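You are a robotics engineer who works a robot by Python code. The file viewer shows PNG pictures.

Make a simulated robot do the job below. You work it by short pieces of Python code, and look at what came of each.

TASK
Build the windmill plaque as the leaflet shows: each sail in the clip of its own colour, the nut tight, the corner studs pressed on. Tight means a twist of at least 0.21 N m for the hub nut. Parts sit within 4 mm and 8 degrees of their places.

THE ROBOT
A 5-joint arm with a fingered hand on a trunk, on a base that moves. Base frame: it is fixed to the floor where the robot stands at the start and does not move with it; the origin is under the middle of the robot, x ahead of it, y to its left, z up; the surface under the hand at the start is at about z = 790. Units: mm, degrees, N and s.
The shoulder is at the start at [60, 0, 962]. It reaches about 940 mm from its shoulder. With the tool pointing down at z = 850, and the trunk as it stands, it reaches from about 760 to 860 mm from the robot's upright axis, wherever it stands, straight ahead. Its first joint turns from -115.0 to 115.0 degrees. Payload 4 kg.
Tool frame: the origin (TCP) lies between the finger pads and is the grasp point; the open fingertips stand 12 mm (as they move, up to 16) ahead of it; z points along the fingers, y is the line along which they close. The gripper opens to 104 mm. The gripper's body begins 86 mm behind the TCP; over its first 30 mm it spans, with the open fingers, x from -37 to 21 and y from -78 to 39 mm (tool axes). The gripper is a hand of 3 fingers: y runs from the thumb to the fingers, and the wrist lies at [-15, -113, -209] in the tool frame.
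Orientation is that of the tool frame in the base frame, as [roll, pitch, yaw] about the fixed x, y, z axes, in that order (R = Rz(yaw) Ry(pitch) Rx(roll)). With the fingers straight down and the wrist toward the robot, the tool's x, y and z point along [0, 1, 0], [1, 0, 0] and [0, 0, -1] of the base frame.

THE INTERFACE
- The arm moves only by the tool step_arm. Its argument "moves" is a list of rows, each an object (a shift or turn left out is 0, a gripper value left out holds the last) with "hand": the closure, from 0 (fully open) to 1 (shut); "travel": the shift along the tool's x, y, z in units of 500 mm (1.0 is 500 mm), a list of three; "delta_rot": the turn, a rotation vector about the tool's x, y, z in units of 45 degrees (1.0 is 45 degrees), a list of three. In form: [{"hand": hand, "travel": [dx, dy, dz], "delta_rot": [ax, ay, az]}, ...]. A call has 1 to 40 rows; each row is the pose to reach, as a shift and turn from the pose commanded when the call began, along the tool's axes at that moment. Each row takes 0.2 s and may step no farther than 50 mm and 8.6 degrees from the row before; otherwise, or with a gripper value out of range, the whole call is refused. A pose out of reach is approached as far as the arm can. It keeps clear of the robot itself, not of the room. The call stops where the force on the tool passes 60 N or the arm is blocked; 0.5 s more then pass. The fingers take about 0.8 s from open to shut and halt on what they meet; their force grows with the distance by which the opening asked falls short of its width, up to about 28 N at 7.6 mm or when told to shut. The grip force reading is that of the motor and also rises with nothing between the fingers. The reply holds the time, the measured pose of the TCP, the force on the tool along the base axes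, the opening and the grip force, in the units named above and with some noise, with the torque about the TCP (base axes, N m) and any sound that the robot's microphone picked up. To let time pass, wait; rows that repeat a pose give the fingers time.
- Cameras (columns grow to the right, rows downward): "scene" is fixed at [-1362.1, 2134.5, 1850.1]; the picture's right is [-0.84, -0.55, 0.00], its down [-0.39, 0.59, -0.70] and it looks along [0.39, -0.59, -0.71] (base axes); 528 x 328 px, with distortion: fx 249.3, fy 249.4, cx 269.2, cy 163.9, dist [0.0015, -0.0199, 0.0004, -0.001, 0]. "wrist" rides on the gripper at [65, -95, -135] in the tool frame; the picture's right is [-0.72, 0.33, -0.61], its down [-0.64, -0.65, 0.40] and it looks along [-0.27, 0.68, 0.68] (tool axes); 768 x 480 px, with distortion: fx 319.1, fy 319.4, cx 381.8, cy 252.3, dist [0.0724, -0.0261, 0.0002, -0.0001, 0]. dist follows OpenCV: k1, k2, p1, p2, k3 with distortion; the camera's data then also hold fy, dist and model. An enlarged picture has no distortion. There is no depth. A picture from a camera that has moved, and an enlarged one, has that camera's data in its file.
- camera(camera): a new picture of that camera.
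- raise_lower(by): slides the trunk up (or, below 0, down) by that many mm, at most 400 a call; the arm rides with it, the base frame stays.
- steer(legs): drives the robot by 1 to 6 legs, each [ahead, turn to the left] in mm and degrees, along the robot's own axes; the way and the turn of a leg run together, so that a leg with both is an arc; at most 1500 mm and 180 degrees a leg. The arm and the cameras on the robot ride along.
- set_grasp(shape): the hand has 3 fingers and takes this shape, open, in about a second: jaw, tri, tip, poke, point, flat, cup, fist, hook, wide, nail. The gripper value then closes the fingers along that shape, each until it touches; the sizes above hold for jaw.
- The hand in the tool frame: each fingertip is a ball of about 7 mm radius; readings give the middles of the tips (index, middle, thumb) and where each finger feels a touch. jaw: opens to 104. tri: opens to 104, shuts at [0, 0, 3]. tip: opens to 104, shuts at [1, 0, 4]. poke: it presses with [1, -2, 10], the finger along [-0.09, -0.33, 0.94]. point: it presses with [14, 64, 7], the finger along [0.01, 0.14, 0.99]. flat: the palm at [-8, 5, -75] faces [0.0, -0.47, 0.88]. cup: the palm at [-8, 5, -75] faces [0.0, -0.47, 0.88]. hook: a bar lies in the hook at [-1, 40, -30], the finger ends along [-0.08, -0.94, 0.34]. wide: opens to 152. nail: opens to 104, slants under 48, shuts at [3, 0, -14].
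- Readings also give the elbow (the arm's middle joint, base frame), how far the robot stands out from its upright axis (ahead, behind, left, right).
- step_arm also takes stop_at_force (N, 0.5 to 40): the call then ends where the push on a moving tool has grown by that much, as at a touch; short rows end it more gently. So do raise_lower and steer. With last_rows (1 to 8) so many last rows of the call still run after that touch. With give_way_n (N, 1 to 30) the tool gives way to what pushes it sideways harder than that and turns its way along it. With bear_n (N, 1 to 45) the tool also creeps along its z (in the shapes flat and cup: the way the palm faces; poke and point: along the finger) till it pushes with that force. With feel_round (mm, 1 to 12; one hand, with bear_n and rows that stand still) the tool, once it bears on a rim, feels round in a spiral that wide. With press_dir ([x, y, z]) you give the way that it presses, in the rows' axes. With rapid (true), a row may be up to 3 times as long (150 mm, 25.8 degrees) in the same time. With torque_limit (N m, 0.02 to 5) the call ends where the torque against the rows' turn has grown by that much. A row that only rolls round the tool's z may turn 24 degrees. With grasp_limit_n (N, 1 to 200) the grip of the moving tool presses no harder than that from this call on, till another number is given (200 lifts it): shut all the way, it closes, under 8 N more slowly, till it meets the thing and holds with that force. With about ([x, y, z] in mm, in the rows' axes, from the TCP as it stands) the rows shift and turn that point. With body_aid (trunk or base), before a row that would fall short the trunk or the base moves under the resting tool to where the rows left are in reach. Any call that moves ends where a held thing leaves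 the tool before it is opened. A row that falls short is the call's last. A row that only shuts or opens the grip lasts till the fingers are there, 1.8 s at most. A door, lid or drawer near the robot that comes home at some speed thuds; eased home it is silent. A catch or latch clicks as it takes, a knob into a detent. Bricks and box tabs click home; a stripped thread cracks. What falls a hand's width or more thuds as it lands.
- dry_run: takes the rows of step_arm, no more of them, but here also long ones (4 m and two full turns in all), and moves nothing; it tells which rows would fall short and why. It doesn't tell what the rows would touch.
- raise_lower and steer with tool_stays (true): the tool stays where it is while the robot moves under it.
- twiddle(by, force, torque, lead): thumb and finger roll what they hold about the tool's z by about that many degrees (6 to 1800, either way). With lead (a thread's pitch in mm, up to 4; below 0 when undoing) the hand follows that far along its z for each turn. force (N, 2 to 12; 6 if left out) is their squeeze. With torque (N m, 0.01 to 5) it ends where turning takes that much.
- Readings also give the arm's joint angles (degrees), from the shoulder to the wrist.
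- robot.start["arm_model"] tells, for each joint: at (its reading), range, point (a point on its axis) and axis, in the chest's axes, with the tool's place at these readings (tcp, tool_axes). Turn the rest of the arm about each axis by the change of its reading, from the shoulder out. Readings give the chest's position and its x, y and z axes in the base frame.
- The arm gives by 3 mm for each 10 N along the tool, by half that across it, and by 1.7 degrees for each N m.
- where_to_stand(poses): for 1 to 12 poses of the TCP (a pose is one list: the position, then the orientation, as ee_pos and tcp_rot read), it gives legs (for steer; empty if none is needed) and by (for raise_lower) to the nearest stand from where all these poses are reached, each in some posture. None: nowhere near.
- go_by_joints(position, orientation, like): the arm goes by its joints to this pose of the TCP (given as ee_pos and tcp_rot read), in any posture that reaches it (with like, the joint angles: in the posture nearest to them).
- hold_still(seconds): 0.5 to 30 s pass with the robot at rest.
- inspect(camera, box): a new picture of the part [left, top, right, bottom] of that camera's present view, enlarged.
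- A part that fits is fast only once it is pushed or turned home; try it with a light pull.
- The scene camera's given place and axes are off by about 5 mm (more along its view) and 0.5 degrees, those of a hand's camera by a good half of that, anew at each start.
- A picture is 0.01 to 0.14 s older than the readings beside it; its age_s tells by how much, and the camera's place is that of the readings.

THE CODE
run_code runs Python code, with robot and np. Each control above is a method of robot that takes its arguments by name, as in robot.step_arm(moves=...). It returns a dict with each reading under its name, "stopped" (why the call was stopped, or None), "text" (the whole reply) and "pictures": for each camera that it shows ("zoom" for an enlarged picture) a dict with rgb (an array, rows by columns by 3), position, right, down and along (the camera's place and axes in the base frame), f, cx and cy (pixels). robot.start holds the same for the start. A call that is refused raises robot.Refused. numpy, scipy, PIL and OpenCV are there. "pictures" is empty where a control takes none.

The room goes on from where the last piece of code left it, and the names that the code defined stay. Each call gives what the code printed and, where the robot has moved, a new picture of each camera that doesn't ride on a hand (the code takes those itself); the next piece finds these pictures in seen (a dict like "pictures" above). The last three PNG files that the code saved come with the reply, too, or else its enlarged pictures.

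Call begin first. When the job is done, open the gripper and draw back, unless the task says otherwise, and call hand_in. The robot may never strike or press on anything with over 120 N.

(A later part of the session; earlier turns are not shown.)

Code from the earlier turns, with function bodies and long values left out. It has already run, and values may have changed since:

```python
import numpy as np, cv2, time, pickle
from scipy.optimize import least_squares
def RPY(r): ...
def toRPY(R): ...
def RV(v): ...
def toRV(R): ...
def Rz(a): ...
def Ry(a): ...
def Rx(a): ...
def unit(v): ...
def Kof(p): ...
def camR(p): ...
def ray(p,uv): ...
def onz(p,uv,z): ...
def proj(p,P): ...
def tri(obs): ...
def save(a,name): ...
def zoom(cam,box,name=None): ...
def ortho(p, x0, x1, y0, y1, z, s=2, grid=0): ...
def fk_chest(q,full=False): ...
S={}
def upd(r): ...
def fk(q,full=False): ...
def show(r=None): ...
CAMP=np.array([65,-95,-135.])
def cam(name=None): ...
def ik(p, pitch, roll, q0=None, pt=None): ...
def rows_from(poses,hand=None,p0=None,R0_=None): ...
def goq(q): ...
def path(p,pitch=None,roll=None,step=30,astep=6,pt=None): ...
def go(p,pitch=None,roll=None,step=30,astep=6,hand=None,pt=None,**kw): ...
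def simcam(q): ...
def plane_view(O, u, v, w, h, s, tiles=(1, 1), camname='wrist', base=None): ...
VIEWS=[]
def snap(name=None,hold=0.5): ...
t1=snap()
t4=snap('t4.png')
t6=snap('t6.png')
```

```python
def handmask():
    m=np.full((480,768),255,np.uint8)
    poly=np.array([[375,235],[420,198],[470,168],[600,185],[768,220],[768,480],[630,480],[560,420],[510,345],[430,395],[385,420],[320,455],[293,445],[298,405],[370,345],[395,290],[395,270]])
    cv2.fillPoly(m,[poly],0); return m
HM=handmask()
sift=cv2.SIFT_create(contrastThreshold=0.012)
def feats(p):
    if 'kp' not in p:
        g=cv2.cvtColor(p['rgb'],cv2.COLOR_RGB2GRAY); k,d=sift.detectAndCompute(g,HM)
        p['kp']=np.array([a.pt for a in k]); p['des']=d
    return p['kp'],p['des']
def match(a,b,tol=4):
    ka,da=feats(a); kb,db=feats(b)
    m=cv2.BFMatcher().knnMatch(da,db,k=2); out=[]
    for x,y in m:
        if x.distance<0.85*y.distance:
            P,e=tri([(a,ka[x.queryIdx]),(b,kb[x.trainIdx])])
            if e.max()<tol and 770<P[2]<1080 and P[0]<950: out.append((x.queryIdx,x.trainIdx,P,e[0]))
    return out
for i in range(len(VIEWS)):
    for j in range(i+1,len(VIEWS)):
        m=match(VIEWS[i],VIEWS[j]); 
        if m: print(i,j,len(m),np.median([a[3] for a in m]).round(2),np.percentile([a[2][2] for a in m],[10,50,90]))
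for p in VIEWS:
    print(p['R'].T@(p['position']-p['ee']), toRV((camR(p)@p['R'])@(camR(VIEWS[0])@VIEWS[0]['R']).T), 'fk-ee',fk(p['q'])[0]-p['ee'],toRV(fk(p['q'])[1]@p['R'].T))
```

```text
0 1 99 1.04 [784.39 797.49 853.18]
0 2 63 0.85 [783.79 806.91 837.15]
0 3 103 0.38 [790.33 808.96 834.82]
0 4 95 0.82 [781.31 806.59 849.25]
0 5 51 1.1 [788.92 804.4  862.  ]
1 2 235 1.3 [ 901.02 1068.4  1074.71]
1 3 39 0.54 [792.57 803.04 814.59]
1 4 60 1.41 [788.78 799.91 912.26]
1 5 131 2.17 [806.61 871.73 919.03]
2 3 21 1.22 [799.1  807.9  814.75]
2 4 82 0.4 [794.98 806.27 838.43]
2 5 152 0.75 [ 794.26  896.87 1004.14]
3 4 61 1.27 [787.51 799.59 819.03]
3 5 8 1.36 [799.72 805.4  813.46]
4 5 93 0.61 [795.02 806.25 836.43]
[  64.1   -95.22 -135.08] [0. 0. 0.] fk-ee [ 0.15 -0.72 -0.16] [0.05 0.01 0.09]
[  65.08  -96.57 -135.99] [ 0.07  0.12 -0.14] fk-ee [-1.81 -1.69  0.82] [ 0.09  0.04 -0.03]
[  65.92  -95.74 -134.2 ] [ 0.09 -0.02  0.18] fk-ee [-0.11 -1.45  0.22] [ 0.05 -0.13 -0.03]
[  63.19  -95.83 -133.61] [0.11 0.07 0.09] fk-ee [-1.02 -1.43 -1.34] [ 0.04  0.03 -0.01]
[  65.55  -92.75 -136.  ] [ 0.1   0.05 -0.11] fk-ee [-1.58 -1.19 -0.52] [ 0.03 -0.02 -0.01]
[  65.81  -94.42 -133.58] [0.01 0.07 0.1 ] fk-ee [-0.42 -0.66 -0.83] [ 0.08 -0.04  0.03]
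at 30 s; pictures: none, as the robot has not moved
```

```python
A=[];B=[];C=[];D=[];E=[];F=[];G=[]
t0=time.time()
for i in range(14):
    r=upd(robot.hold_still(seconds=0.5)); A.append(S['p']); B.append(S['q']); C.append(r['tcp_rot']); E.append(S['cp']); F.append(r['contact_force']); G.append(S['base'])
    rr=robot.camera(camera='wrist'); p=rr['pictures']['wrist']; D.append(np.r_[p['position'],toRV(camR(p)@camR(t6).T)])
print(time.time()-t0, rr.keys())
for n,a in zip('ee q rot cam chest F base'.split(),(A,B,C,D,E,F,G)): print(n,np.mean(a,0),np.std(a,0))
print(np.array(D)[:6]); print(np.array(A)[:6])
z=zoom('wrist',[100,100,300,250]); print(z['position'],z['f'],z['cx'],z['cy'],toRV(camR(z)@camR(t6).T))
z=zoom('wrist',[100,100,300,250]); print(z['position'])
```

```text
20.61671280860901 dict_keys(['stopped', 'text', 'taken', 'pictures'])
ee [479.1 329.  941. ] [0. 0. 0.]
q [-37.9  29.3  76.6  68.9 -20.1] [0. 0. 0. 0. 0.]
rot [-147.8    1.8  147.9] [0. 0. 0.]
cam [ 414.4   359.3  1102.2    -0.01   -0.      0.02] [0. 0. 0. 0. 0. 0.]
chest [ -0.7  -0.6 961.5] [0. 0. 0.]
F [ 0.36 -0.06 -0.2 ] [0.36 0.45 0.57]
base [-0.4 -4.1  0.2] [0. 0. 0.]
[[ 414.4   359.3  1102.2    -0.01   -0.      0.01]
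 [ 414.4   359.3  1102.2    -0.01   -0.      0.01]
 [ 414.4   359.3  1102.2    -0.01   -0.      0.01]
 [ 414.4   359.3  1102.2    -0.     -0.      0.02]
 [ 414.4   359.3  1102.2    -0.01   -0.      0.01]
 [ 414.4   359.3  1102.2    -0.01   -0.      0.01]]
[[479.1 329.  941. ]
 [479.1 329.  941. ]
 [479.1 329.  941. ]
 [479.1 329.  941. ]
 [479.1 329.  941. ]
 [479.1 329.  941. ]]
[ 414.4  359.3 1102.2] 1041.0 957.3 487.3 [-0.01 -0.    0.02]
[ 414.4  359.3 1102.2]
at 37 s; pictures: scene, 094_zoom.png, 095_zoom.png
```

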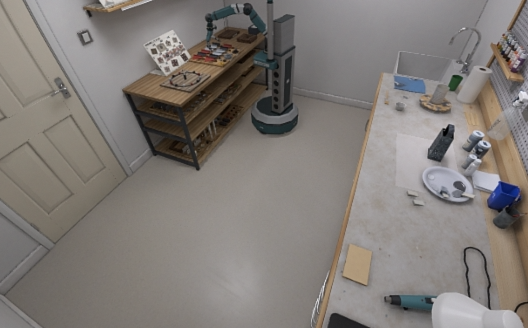

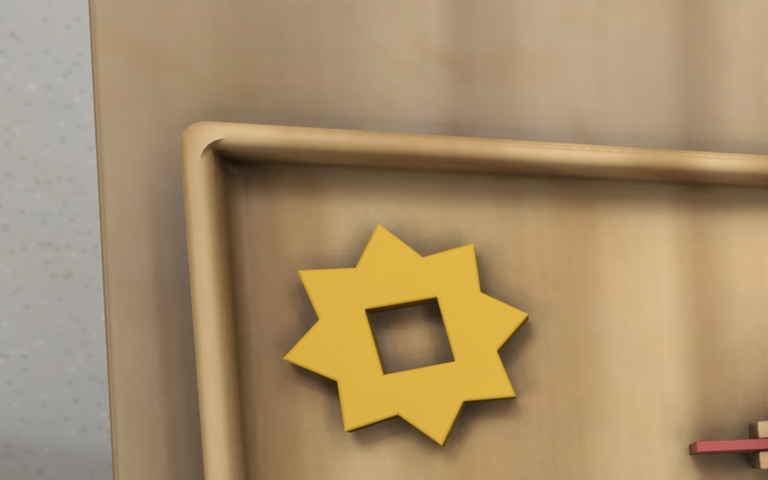

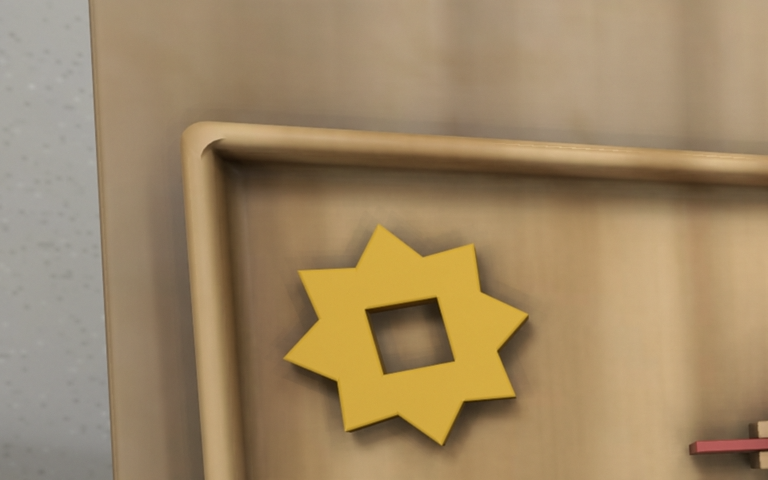

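```python
from scipy.sparse import lil_matrix
def tracks(V,tol=4):
    par={}
    def find(a):
        while par.setdefault(a,a)!=a: a=par[a]
        return a
    for i in range(len(V)):
        for j in range(i+1,len(V)):
            for a,b,P,e in match(V[i],V[j],tol):
                if P[2]<1040: par[find((i,tuple(V[i]['kp'][a].round(1))))]=find((j,tuple(V[j]['kp'][b].round(1))))
    T={}
    for k in list(par): T.setdefault(find(k),[]).append(k)
    return [t for t in T.values() if len(set(a for a,_ in t))==len(t) and len(t)>=2]
def adj(p,m,d=np.zeros(6)):
    Rc=camR(p); o=dict(p); o['position']=np.array(p['position'])+Rc.T@m[:3]+d[:3]
    M=RV(m[3:6]).T@Rc@RV(d[3:]).T; o['right'],o['down'],o['along']=M; return o
def BA(V,T,sig=(1,0.1),m0=None):
    n=len(V); obs=[[] for _ in V]
    for k,t in enumerate(T):
        for i,uv in t: obs[i].append((k,uv))
    idx=[np.array([k for k,_ in o]) for o in obs]; UV=[np.array([u for _,u in o]) for o in obs]
    RAY=[ray(V[i],UV[i])@camR(V[i]).T for i in range(n)]
    def solve(x):
        C=[adj(V[i],x[:6],x[6+6*i:12+6*i]) for i in range(n)]
        A=np.zeros((len(T),3,3)); b=np.zeros((len(T),3))
        for i in range(n):
            v=RAY[i]@camR(C[i]); M=np.eye(3)-v[:,:,None]*v[:,None,:]; A[idx[i]]+=M; b[idx[i]]+=M@C[i]['position']
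        P=np.linalg.solve(A,b[...,None])[...,0]
        return C,P
    def f(x):
        C,P=solve(x)
        e=np.concatenate([(proj(C[i],P[idx[i]])-UV[i]).ravel() for i in range(n)])
        e=np.sign(e)*np.sqrt(2*np.log1p((e/0.5)**2/2))
        pr=(x[6:].reshape(n,6)/np.array([sig[0]]*3+[sig[1]]*3)).ravel()
        return np.r_[e,pr,x[:3]/4,x[3:6]/0.5]
    x0=np.zeros(6+6*n)
    if m0 is not None: x0[:6]=m0
    s=least_squares(f,x0,max_nfev=60)
    C,P=solve(s.x); e=np.concatenate([np.linalg.norm(proj(C[i],P[idx[i]])-UV[i],axis=1) for i in range(n)])
    cov=np.linalg.inv(s.jac.T@s.jac)
    return s.x,C,P,e,np.sqrt(np.diag(cov))[:6]
T=tracks(VIEWS); print(len(T))
x,C,P,e,sd=BA(VIEWS,T); print(x[:6],sd,np.median(e)); print(x[6:].reshape(-1,6))
x,C,P,e,sd=BA(VIEWS,T,(0.05,0.01)); print(x[:6],sd,np.median(e))
```

```text
540
[ 1.4   1.3  -3.37  0.16 -0.02 -0.32] [0.96 0.56 2.48 0.1  0.06 0.24] 0.33876325860698575
[[ 0.1   0.39 -0.39 -0.01  0.07  0.06]
 [-0.29 -0.48 -0.15 -0.08  0.08  0.06]
 [-0.85  0.48 -0.29  0.09 -0.17 -0.06]
 [ 0.25 -0.47 -0.77 -0.02 -0.07 -0.01]
 [ 0.7   0.17 -0.06 -0.07  0.02  0.06]
 [ 0.09 -0.1   1.66  0.06  0.03 -0.12]]
[ 1.35  2.42 -6.68  0.32  0.18 -0.32] [0.19 0.11 0.33 0.02 0.02 0.04] 0.4687089034119972
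at 37 s; pictures: none, as the robot has not moved
```

```python
x,C,P,e,sd=BA(VIEWS,T); MOUNT=x[:6].copy()
def crop(p,box,s=4,grid=20):
    l,t,r,b=box; im=cv2.resize(p['rgb'][t:b,l:r],None,fx=s,fy=s,interpolation=cv2.INTER_CUBIC).copy()
    for xx in range((l//grid+1)*grid,r,grid):
        X=int((xx-l+.5)*s); cv2.line(im,(X,0),(X,6),(0,255,0),1); cv2.putText(im,str(xx),(X-12,18),0,.4,(0,255,0),1)
    for yy in range((t//grid+1)*grid,b,grid):
        Y=int((yy-t+.5)*s); cv2.line(im,(0,Y),(6,Y),(0,255,0),1); cv2.putText(im,str(yy),(8,Y+4),0,.4,(0,255,0),1)
    return im
def cs(p,uv,w=3):
    g=cv2.cvtColor(p['rgb'],cv2.COLOR_RGB2GRAY); return cv2.cornerSubPix(g,np.array([[uv]],np.float32),(w,w),(-1,-1),(3,30,0.01))[0,0]
pts={'A blade outer free':[(0,(157,106)),(1,(138,184)),(2,(342,143)),(3,(17,364)),(5,(409,181))],
'B blade inner free':[(0,(95,179)),(1,(9,287)),(2,(219,105)),(5,(330,218))],
'C rib outer top':[(0,(209,135)),(1,(211,225)),(2,(338,206)),(3,(78,325))],
'D tab top':[(0,(85,212)),(2,(165,107)),(4,(403,162)),(5,(300,240))],
'E rib inner top':[(0,(112,197)),(1,(24,305)),(2,(208,123))]}
for k,v in pts.items(): print(k,tri([(C[i],uv) for i,uv in v]))
save(np.vstack([crop(t1,[70,90,230,230],6),crop(t4,[0,135,160,315],6)]),'c1.png')
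```

```text
A blade outer free (array([552.32, 445.47, 804.86]), array([0.86, 0.83, 0.94, 0.57, 0.8 ]))
B blade inner free (array([473.35, 390.55, 819.04]), array([0.98, 0.92, 1.4 , 0.55]))
C rib outer top (array([574.58, 391.6 , 834.88]), array([0.59, 0.65, 0.84, 0.48]))
D tab top (array([452.49, 368.18, 804.42]), array([2.75, 0.99, 2.26, 0.67]))
E rib inner top (array([471.41, 390.36, 765.95]), array([2.27, 3.37, 2.49]))
at 37 s; pictures: c1.png
```

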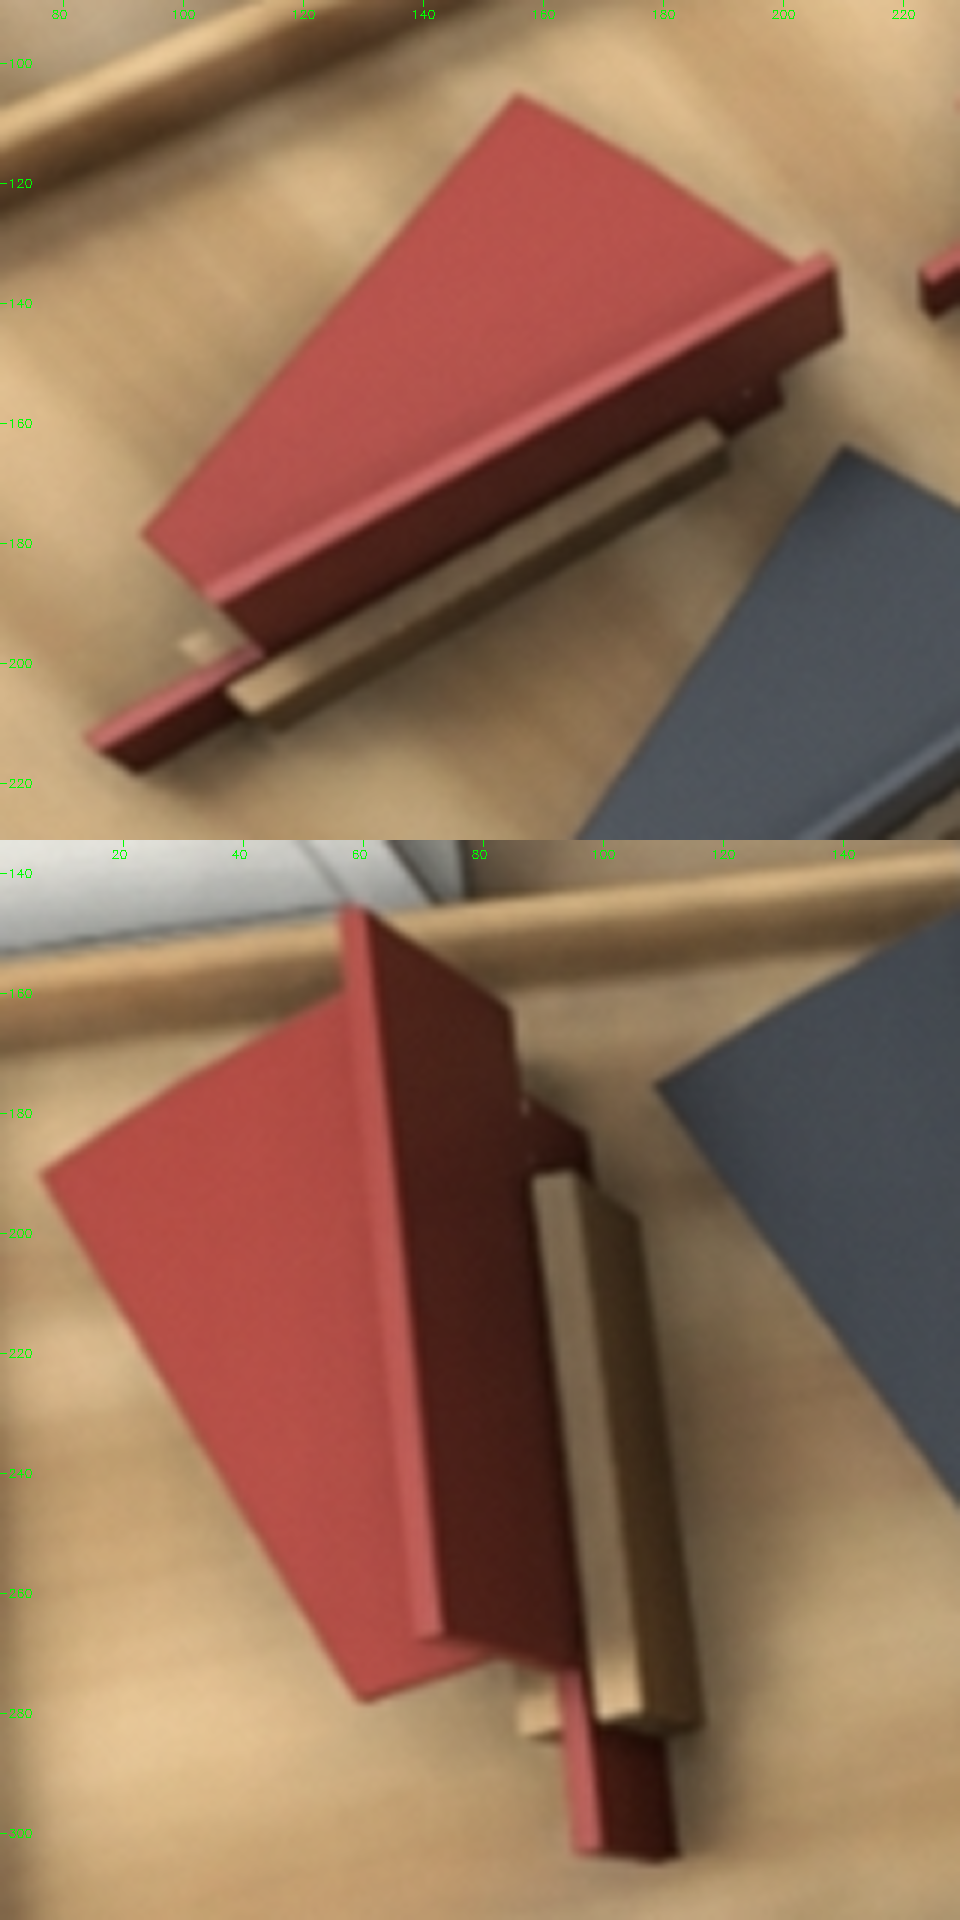

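```python
r=go((450,450,1020),143,0)
def hand(h,n=1,**kw):
    return upd(robot.step_arm(moves=[{'hand':float(h)}]*n,**kw))
ims=[]
for sh in ['jaw','tri','tip','nail','hook','cup','poke','wide']:
    r=upd(robot.set_grasp(shape=sh)); print(sh,0,r['width'],r['fingertips'])
    for h in (0.5,0.75,0.9,1.0):
        r=hand(h,2); print(sh,h,r['width'],r['gripper_force'],r['fingertips'])
        if h==0.9: ims.append(cv2.resize(cam()['rgb'][120:480,220:700],(480,360)))
    hand(0)
upd(robot.set_grasp(shape='jaw'))
save(np.vstack([np.hstack(ims[:4]),np.hstack(ims[4:])]),'c1.png'); show()
```

```text
jaw 0 103.5 [[6.1, 58.4, 2.4], [-10.3, 58.4, 3.9], [-0.3, -59.4, 2.1]]
jaw 0.5 49.6 0.0 [[6.2, 32.8, 3.9], [-11.3, 33.0, 3.7], [-0.3, -33.0, 3.1]]
jaw 0.75 21.9 0.1 [[5.9, 16.3, 2.9], [-11.5, 19.1, 3.7], [-0.7, -14.2, 1.8]]
jaw 0.9 11.9 0.0 [[6.4, 11.1, 3.6], [-11.3, 12.9, 3.6], [0.1, -12.4, 2.1]]
jaw 1.0 0.0 28.4 [[6.5, 2.6, 4.5], [-9.8, 1.0, 2.8], [-0.7, -2.4, 1.9]]
tri 0 96.9 [[8.7, 57.9, 2.7], [-8.8, 58.7, 4.3], [0.0, -59.7, 1.1]]
tri 0.5 50.5 0.0 [[7.6, 32.5, 4.3], [-9.2, 32.3, 3.8], [0.3, -34.1, 2.7]]
tri 0.75 26.0 0.1 [[8.9, 19.3, 4.3], [-9.5, 20.0, 2.1], [-0.2, -19.2, 1.8]]
tri 0.9 10.4 0.0 [[9.1, 12.3, 4.1], [-8.9, 12.1, 4.4], [0.6, -13.1, 2.6]]
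tri 1.0 0.0 28.4 [[7.9, 2.5, 3.1], [-10.2, 0.4, 3.2], [-1.8, -3.1, 2.0]]
tip 0 92.2 [[0.6, 59.3, 2.7], [-9.1, -2.6, -43.9], [0.0, -58.9, 1.2]]
tip 0.5 48.0 0.1 [[-0.3, 32.1, 3.4], [-9.3, -3.9, -46.8], [-0.4, -32.6, 2.5]]
tip 0.75 22.5 0.0 [[0.2, 19.8, 4.5], [-9.3, -3.9, -46.8], [0.9, -19.4, 3.3]]
tip 0.9 8.0 0.0 [[0.9, 12.0, 4.3], [-9.3, -3.9, -46.8], [0.0, -13.2, 3.2]]
tip 1.0 0.0 28.3 [[2.7, 3.9, 3.2], [-9.3, -2.1, -52.7], [-2.2, -2.4, 1.6]]
nail 0 92.1 [[-0.2, 57.5, 2.0], [-8.8, -4.5, -47.6], [-0.2, -59.3, 1.9]]
nail 0.5 52.1 0.0 [[-0.7, 33.4, -10.6], [-8.8, -4.5, -47.6], [-0.5, -33.4, -11.9]]
nail 0.75 26.8 0.1 [[1.9, 20.0, -14.4], [-8.8, -4.5, -47.6], [2.2, -21.1, -15.0]]
nail 0.9 10.5 0.0 [[2.6, 11.5, -13.6], [-8.3, -3.7, -48.5], [2.0, -13.0, -16.0]]
nail 1.0 0.0 28.2 [[4.8, 3.3, -13.9], [-8.6, -3.2, -49.8], [1.6, -6.8, -14.8]]
hook 0 40.0 [[7.5, 36.5, -14.9], [-10.0, 39.1, -7.5], [48.1, 50.3, -41.2]]
hook 0.5 20.3 0.0 [[7.5, 11.1, -33.4], [-9.8, 11.9, -27.9], [47.6, 49.0, -42.1]]
hook 0.75 9.7 0.1 [[6.5, 5.6, -45.1], [-10.8, 5.6, -39.5], [41.7, 50.9, -43.4]]
hook 0.9 4.1 0.1 [[6.9, 2.9, -50.1], [-9.6, 3.1, -46.1], [47.6, 47.8, -42.1]]
hook 1.0 0.0 27.7 [[7.9, 3.8, -58.9], [-10.7, 3.4, -56.7], [39.7, 53.4, -42.3]]
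cup 0 54.4 [[18.4, 97.4, -26.6], [-9.1, 106.0, -21.1], [54.3, 40.5, -34.9]]
cup 0.5 30.2 0.1 [[17.1, 83.7, -13.2], [-8.3, 94.2, -7.3], [53.8, 40.9, -34.9]]
cup 0.75 14.9 0.0 [[14.3, 71.7, -5.5], [-10.2, 80.4, 1.0], [53.8, 40.9, -34.9]]
cup 0.9 5.3 0.0 [[14.7, 61.1, -1.9], [-10.0, 69.4, 5.7], [52.7, 40.3, -35.3]]
cup 1.0 0.1 0.1 [[8.8, 25.9, -0.4], [-9.8, 28.7, 6.3], [54.0, 39.3, -34.4]]
poke 0 0.0 [[2.7, 4.3, 4.2], [-9.0, -3.4, -44.0], [12.4, 1.0, -38.6]]
poke 0.5 0.0 0.0 [[2.4, 0.2, 3.0], [-9.1, -2.9, -47.0], [5.4, -2.7, -40.9]]
poke 0.75 0.0 0.1 [[2.4, 0.2, 3.0], [-9.1, -2.9, -47.0], [5.4, -2.7, -40.9]]
poke 0.9 0.0 0.1 [[2.4, 0.2, 3.0], [-9.1, -2.9, -47.0], [5.4, -2.7, -40.9]]
poke 1.0 0.0 0.1 [[2.4, 0.2, 3.0], [-9.1, -2.9, -47.0], [5.4, -2.7, -40.9]]
wide 0 146.1 [[5.4, 79.8, -11.9], [-10.4, 79.5, -12.2], [-0.8, -80.0, -11.2]]
wide 0.5 77.6 0.1 [[5.7, 43.3, 4.7], [-10.8, 45.8, 4.5], [-0.2, -44.3, 4.4]]
wide 0.75 37.0 0.1 [[5.6, 26.1, 4.2], [-10.9, 26.4, 3.8], [0.3, -27.3, 2.6]]
wide 0.9 15.4 0.1 [[6.5, 13.7, 3.4], [-11.2, 14.1, 2.3], [0.2, -13.2, 2.9]]
wide 1.0 0.1 27.9 [[5.7, 3.8, 4.1], [-11.1, -0.5, 3.8], [-0.5, -3.1, 1.2]]
t 134.9 pos [451.5, 450.7, 1022.1] rot [180.0, -0.2, 137.3] F [0.3, 0.6, 0.2] T [0.02, -0.01, -0.01] w 103.5 gf 0.0 q [-47.6, 16.0, 87.7, 39.3, 0.3] base [-0.4, -4.1, 0.2] chestz 961.5 STOP: None
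at 135 s; pictures: scene, c1.png
```

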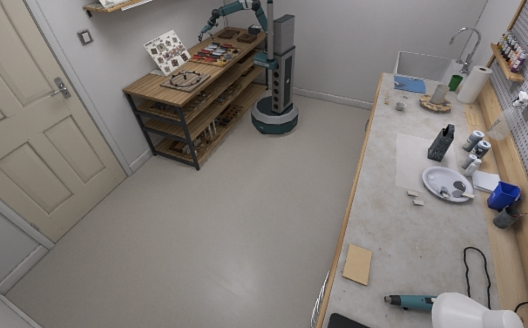

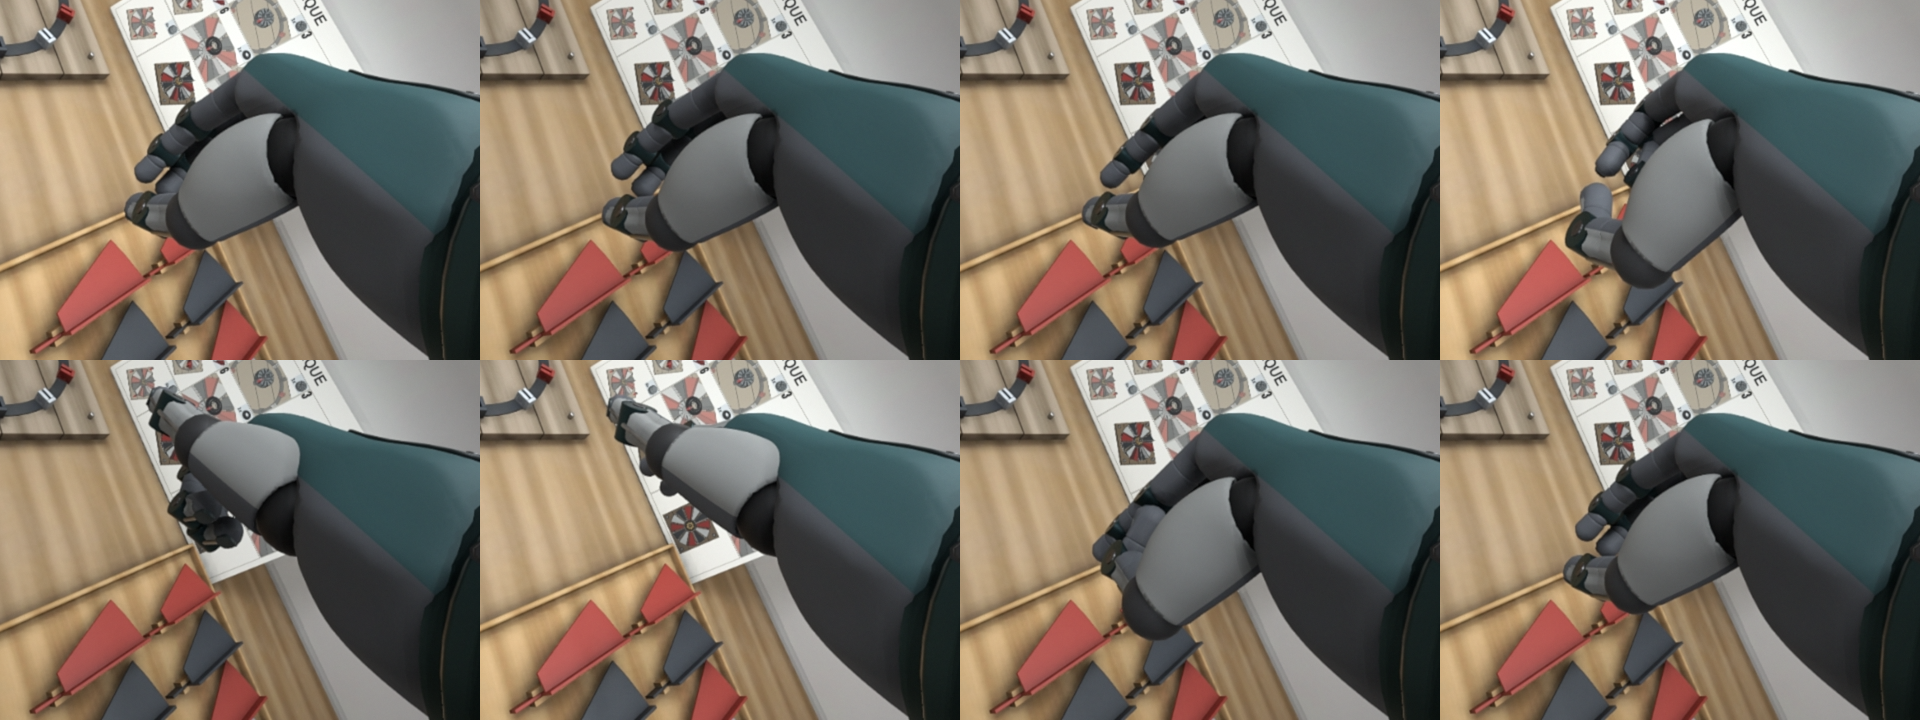

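```python
r=go((440,640,1010),150,10); p1=snap('p1.png')
save(plane_view(np.array([640,1030,810.]),np.array([0,-1,0.]),np.array([-1,0,0.]),420,420,2.5,(3,3)),'o1.png')
r=go((380,690,980),148,-25); p2=snap('p2.png'); show()
```

```text
Traceback (most recent call last):
  File "code17", line 2, in <module>
    r=go((440,640,1010),150,10); p1=snap('p1.png')
ValueError: unreachable [-57.65  61.44  12.3   76.25  10.  ]
at 135 s; pictures: none, as the robot has not moved
```

```python
upd(robot.raise_lower(by=150)); show(); print(S['r']['stands out'])
r=go((440,640,1010),150,10); p1=snap('p1.png')
save(plane_view(np.array([640,1030,810.]),np.array([0,-1,0.]),np.array([-1,0,0.]),420,420,2.5,(3,3)),'o1.png')
r=go((380,690,980),148,-25); p2=snap('p2.png'); show()
```

```text
t 137.3 pos [450.2, 452.6, 1170.1] rot [179.9, -0.1, 137.4] F [1.0, 0.0, 0.9] T [-0.01, -0.01, 0.02] w 97.4 gf 0.0 q [-47.7, 16.0, 87.6, 39.4, 0.4] base [-0.4, -4.1, 0.2] chestz 1111.5 STOP: None
[516.0, 286.0, 508.0, 326.0]
t 147.4 pos [383.5, 690.7, 980.4] rot [-172.4, 13.3, 177.0] F [0.2, 0.5, 0.0] T [-0.03, 0.03, -0.01] w 97.4 gf 0.0 q [-65.0, 61.0, 41.7, 45.3, -25.5] base [-0.4, -4.1, 0.2] chestz 1111.5 STOP: None
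    mean force: [0.0, -0.31, -0.26]
at 148 s; pictures: scene, p1.png, o1.png, p2.png
```

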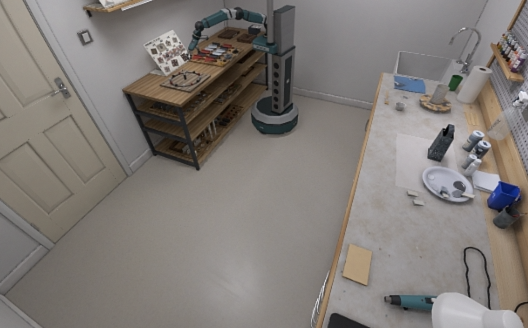

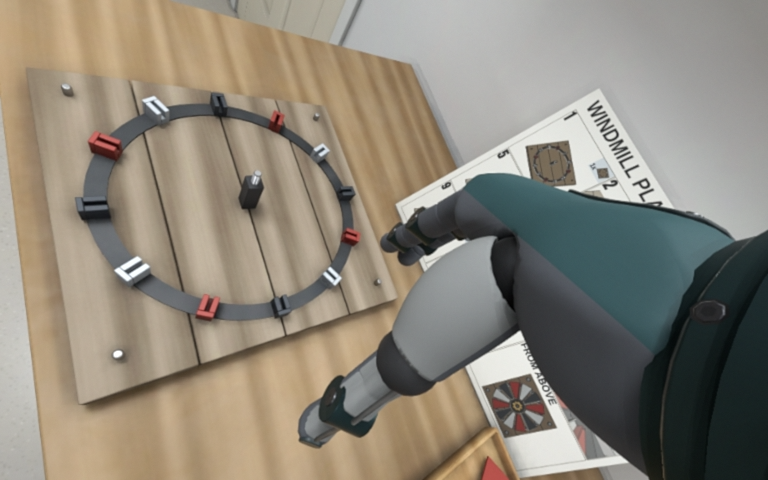

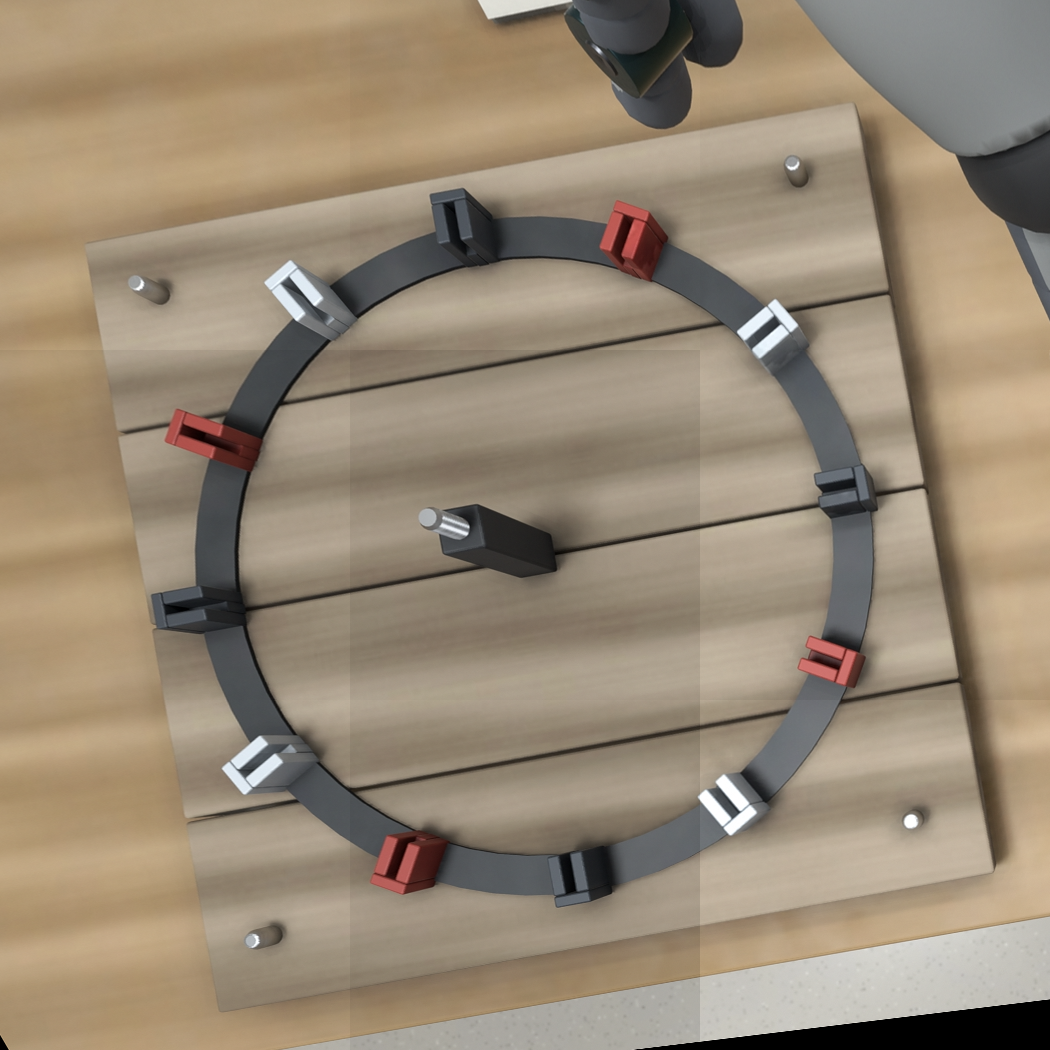

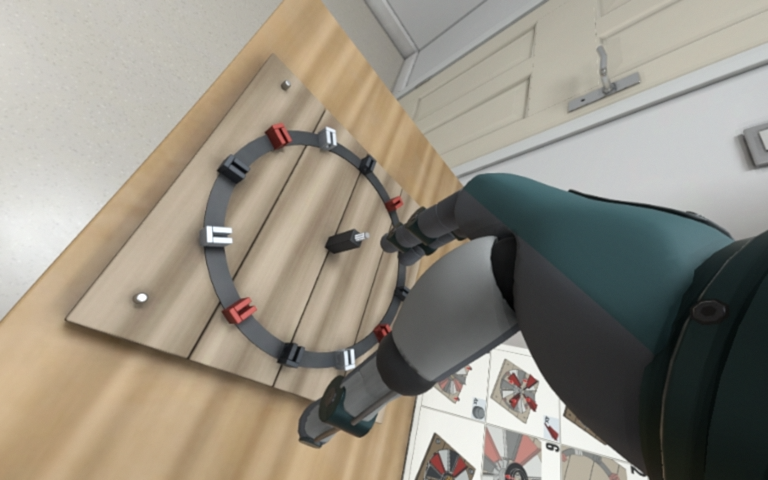

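```python
go((480,400,1000),160,0)
for p,pi,ro in [((470,250,960),180,0),((470,250,960),180,70),((470,250,960),180,140),((480,220,960),165,165),((480,220,950),150,90),((520,200,920),143,0),((500,200,930),150,-60),((480,250,950),170,-110),((480,250,950),185,-165),((450,250,930),195,-90),((450,250,900),195,0),((560,120,930),175,30),((560,80,930),170,-40),((600,100,950),160,-100)]:
    try:
        go(p,pi,ro,step=40,astep=8); snap()
    except ValueError as ex: print(p,ex)
show()
T=tracks(VIEWS); print(len(T),len(VIEWS))
t0=time.time()
x,C,P,e,sd=BA(VIEWS,T,(0.7,0.09),MOUNT); print(x[:6],sd,np.median(e),time.time()-t0); print(x[6:].reshape(-1,6))
```

```text
t 202.0 pos [599.6, 102.2, 950.3] rot [-139.5, 19.5, -154.9] F [0.3, -0.8, -0.2] T [-0.01, 0.01, 0.02] w 97.4 gf 0.1 q [-14.5, 28.3, 105.4, 26.4, -99.9] base [-0.4, -4.1, 0.2] chestz 1111.5 STOP: None
    mean force: [0.09, -0.2, 0.21]
1588 22
[ 1.25  2.74 -3.65  0.35  0.11 -0.13] [0.27 0.19 0.62 0.03 0.02 0.05] 0.6006548294281748 46.104769468307495
[[ 0.09 -0.2  -1.02  0.1   0.13  0.06]
 [-0.96  0.68 -0.24 -0.23 -0.03 -0.01]
 [-0.58  0.18 -0.75  0.13 -0.08 -0.1 ]
 [ 0.63 -0.21 -0.6  -0.02  0.   -0.04]
 [-0.48 -1.17 -0.71  0.11 -0.19  0.03]
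 [ 0.19  0.4   1.22 -0.01  0.02 -0.11]
 [ 0.27  0.16  0.77  0.07 -0.03  0.03]
 [ 0.91  0.03 -0.22  0.07 -0.1  -0.02]
 [ 0.79 -0.76  1.12 -0.04  0.06  0.03]
 [ 0.07  0.1   1.08 -0.03 -0.13  0.05]
 [ 0.42  0.47 -0.01 -0.03  0.01  0.07]
 [ 0.43 -0.02 -0.45 -0.04 -0.04 -0.05]
 [-1.76  0.67 -0.68 -0.05 -0.06  0.03]
 [ 1.13 -0.09  0.35  0.1   0.11  0.09]
 [ 0.41 -0.2   1.16  0.07  0.09  0.13]
 [-0.55 -0.73  0.75  0.09 -0.11  0.02]
 [-0.04  0.84 -0.45 -0.21 -0.01  0.06]
 [-1.18  0.21 -0.67 -0.11  0.02 -0.03]
 [ 0.76  0.45  0.4  -0.15 -0.03 -0.  ]
 [ 0.29  0.25 -0.35 -0.04  0.15 -0.14]
 [-1.06 -0.86 -0.62  0.   -0.01 -0.08]
 [ 0.22 -0.23 -0.08  0.07  0.08  0.12]]
at 202 s; pictures: scene
```

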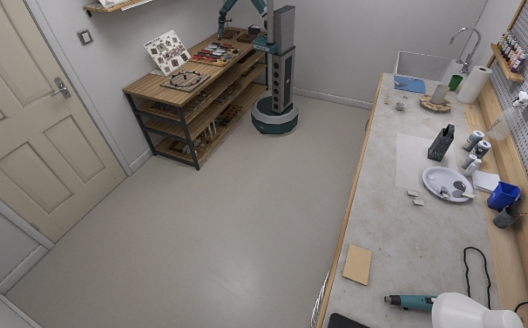

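```python
MOUNT=x[:6].copy(); BAX=x.copy()
# nominal camera in tool frame
Mn=np.mean([camR(p)@p['R'] for p in VIEWS],0); U,_,Vt=np.linalg.svd(Mn); Mn=U@Vt
cn=np.mean([p['R'].T@(p['position']-p['ee']) for p in VIEWS],0); print(cn,Mn.round(4).tolist())
CT=CAMP+Mn.T@MOUNT[:3]; MT=RV(MOUNT[3:6]).T@Mn   # true camera place and axes in the tool frame
def tool_from_cam(c):
    R=camR(c).T@MT; return c['position']-R@CT,R
E1=[];E2=[];E3=[]
for p,c in zip(VIEWS,C):
    P_,R_=tool_from_cam(c); a,b=fk_chest(p['q']); a=p['cR']@a+p['cp']; b=p['cR']@b
    P2,R2=tool_from_cam(adj(p,MOUNT))
    E1.append(np.r_[p['ee']-P_,toRV(p['R']@R_.T)]); E2.append(np.r_[a-P_,toRV(b@R_.T)]); E3.append(np.r_[P2-P_,toRV(R2@R_.T)])
E1,E2,E3=map(np.array,(E1,E2,E3))
for n,E in zip(['ee','fk','cam','ee-fk','cam-fk','cam-ee'],[E1,E2,E3,E1-E2,E3-E2,E3-E1]): print(n,E.mean(0),E.std(0))
print(np.array([p['cp'] for p in VIEWS]).std(0)); print(E2)
```

```text
[  65.13  -94.93 -134.62] [[-0.7191, 0.3259, -0.6137], [-0.6408, -0.6525, 0.4044], [-0.2687, 0.6841, 0.6781]]
ee [ 1.13 -0.08  0.54 -0.   -0.   -0.01] [0.65 0.7  0.72 0.09 0.1  0.07]
fk [ 1.48  0.05  0.89  0.02 -0.03 -0.01] [0.76 0.69 0.58 0.07 0.08 0.05]
cam [-0.    0.02 -0.02  0.01  0.01 -0.01] [0.7  0.41 0.71 0.1  0.09 0.07]
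ee-fk [-0.34 -0.12 -0.35 -0.02  0.02  0.  ] [0.95 1.06 0.73 0.06 0.08 0.07]
cam-fk [-1.48 -0.03 -0.9  -0.02  0.03  0.  ] [0.97 0.8  0.7  0.04 0.07 0.08]
cam-ee [-1.14  0.09 -0.56  0.01  0.01  0.  ] [0.83 0.77 0.83 0.08 0.08 0.1 ]
[ 0.66  0.72 66.8 ]
[[ 0.12 -0.17  0.83 -0.08 -0.04  0.02]
 [ 0.7  -1.33 -0.14  0.2   0.01  0.07]
 [ 0.95 -0.92  1.1  -0.03  0.06 -0.06]
 [ 0.51 -1.04  0.65  0.07 -0.03 -0.05]
 [ 0.65 -0.77  0.71 -0.1   0.14  0.08]
 [ 0.31 -1.27 -0.46  0.07 -0.09  0.03]
 [ 0.87  0.47  0.59 -0.03  0.03  0.05]
 [ 1.18  0.24  1.51 -0.09 -0.01 -0.04]
 [ 1.38  0.51  0.24  0.06 -0.1  -0.01]
 [ 2.57  1.13  1.54  0.07 -0.08  0.01]
 [ 2.72  0.64  1.54  0.03 -0.05 -0.16]
 [ 2.29 -0.1   1.68  0.04  0.05 -0.  ]
 [ 2.18 -0.07  1.21  0.04  0.02  0.03]
 [ 1.27  0.32  0.31 -0.06 -0.08 -0.06]
 [ 1.    0.29  0.61 -0.04 -0.06 -0.08]
 [ 2.35  0.16  1.05 -0.    0.08 -0.03]
 [ 2.04  0.09  1.14  0.11 -0.01 -0.03]
 [ 2.45  0.33  1.6   0.12 -0.08 -0.04]
 [ 1.93  0.92  0.19  0.1  -0.14  0.05]
 [ 1.74  0.93  1.09  0.06 -0.07  0.01]
 [ 1.86  0.64  1.31  0.01  0.06  0.03]
 [ 1.39  0.04  1.21 -0.04 -0.22 -0.06]]
at 202 s; pictures: none, as the robot has not moved
```

```python
lib3 = r'''
def cur(): return fk(S['q'])
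def rows_from(poses,hand=None):
    p0,Rr=cur(); rows=[]
    for i,(p,R) in enumerate(poses):
        row={'travel':(Rr.T@(p-p0)/500).tolist(),'delta_rot':(toRV(Rr.T@R)/45).tolist()}
        if hand is not None: row['hand']=float(hand[i] if np.ndim(hand) else hand)
        rows.append(row)
    return rows
def hand(h,n=1,**kw): return upd(robot.step_arm(moves=[{'hand':float(h)}]*n,**kw))
def fix(p):
    P,R=cur(); o=dict(p); o['rawpos']=p['position']; o['position']=P+R@CT; o['right'],o['down'],o['along']=MT@R.T
    o['P']=P; o['R']=R; o['q']=S['q'].copy(); return o
def wcam(name=None):
    p=fix(robot.camera(camera='wrist')['pictures']['wrist'])
    if name: save(p,name)
    return p
def wnom():
    return fix({'position':None,'f':319.1,'fy':319.4,'cx':381.8,'cy':252.3,'dist':np.array([0.0724,-0.0261,0.0002,-0.0001,0])})
def zpts(P,m=6,name=None):
    uv=proj(wnom(),np.array(P,float).reshape(-1,3)); lo=np.maximum(uv.min(0)-m,0); hi=np.minimum(uv.max(0)+m,[768,480])
    if (hi-lo).min()<8: return None
    p=fix(zoom('wrist',[lo[0],lo[1],hi[0],hi[1]]))
    if name: save(p,name)
    return p
def zat(P,h,name=None,hz=None):
    hz=h/2 if hz is None else hz
    return zpts([np.array(P)+[h*np.cos(a),h*np.sin(a),s*hz] for a in np.arange(8)*np.pi/4 for s in (-1,1)],2,name)
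def still(t=0.5): return upd(robot.hold_still(seconds=t))
'''
open('lib3.py','w').write(lib3); exec(lib3)
pickle.dump((CT,MT,MOUNT),open('mount.pk','wb')); print(CT,MT)
SV=[];HV=[]
N0=np.array([[452,367,795],[452,367,808],[575,391,836],[552,446,805],[565,390,795],[474,372,836]])
hubc=np.array([417,235,820.])
for p,pi,ro in [((560,260,900),170,-15),((590,330,890),175,-100),((520,440,900),180,-150),((520,330,890),160,20)]:
    try: go(p,pi,ro,step=40,astep=8)
    except ValueError as ex: print(ex); continue
    still(); z=zpts(N0); SV.append(z); z=zat(hubc,45); HV.append(z)
save(np.vstack([np.hstack([s['rgb'] for s in SV[:2]]),np.hstack([s['rgb'] for s in SV[2:4]])]),'c1.png')
hv=[h['rgb'] if h else np.zeros((480,768,3),np.uint8) for h in HV]
save(np.vstack([np.hstack(hv[:2]),np.hstack(hv[2:4])]),'c2.png')
```

```text
[  63.33  -98.88 -137.13] [[-0.72  0.33 -0.62]
 [-0.64 -0.65  0.41]
 [-0.27  0.69  0.67]]
at 224 s; pictures: scene, c1.png, c2.png
```

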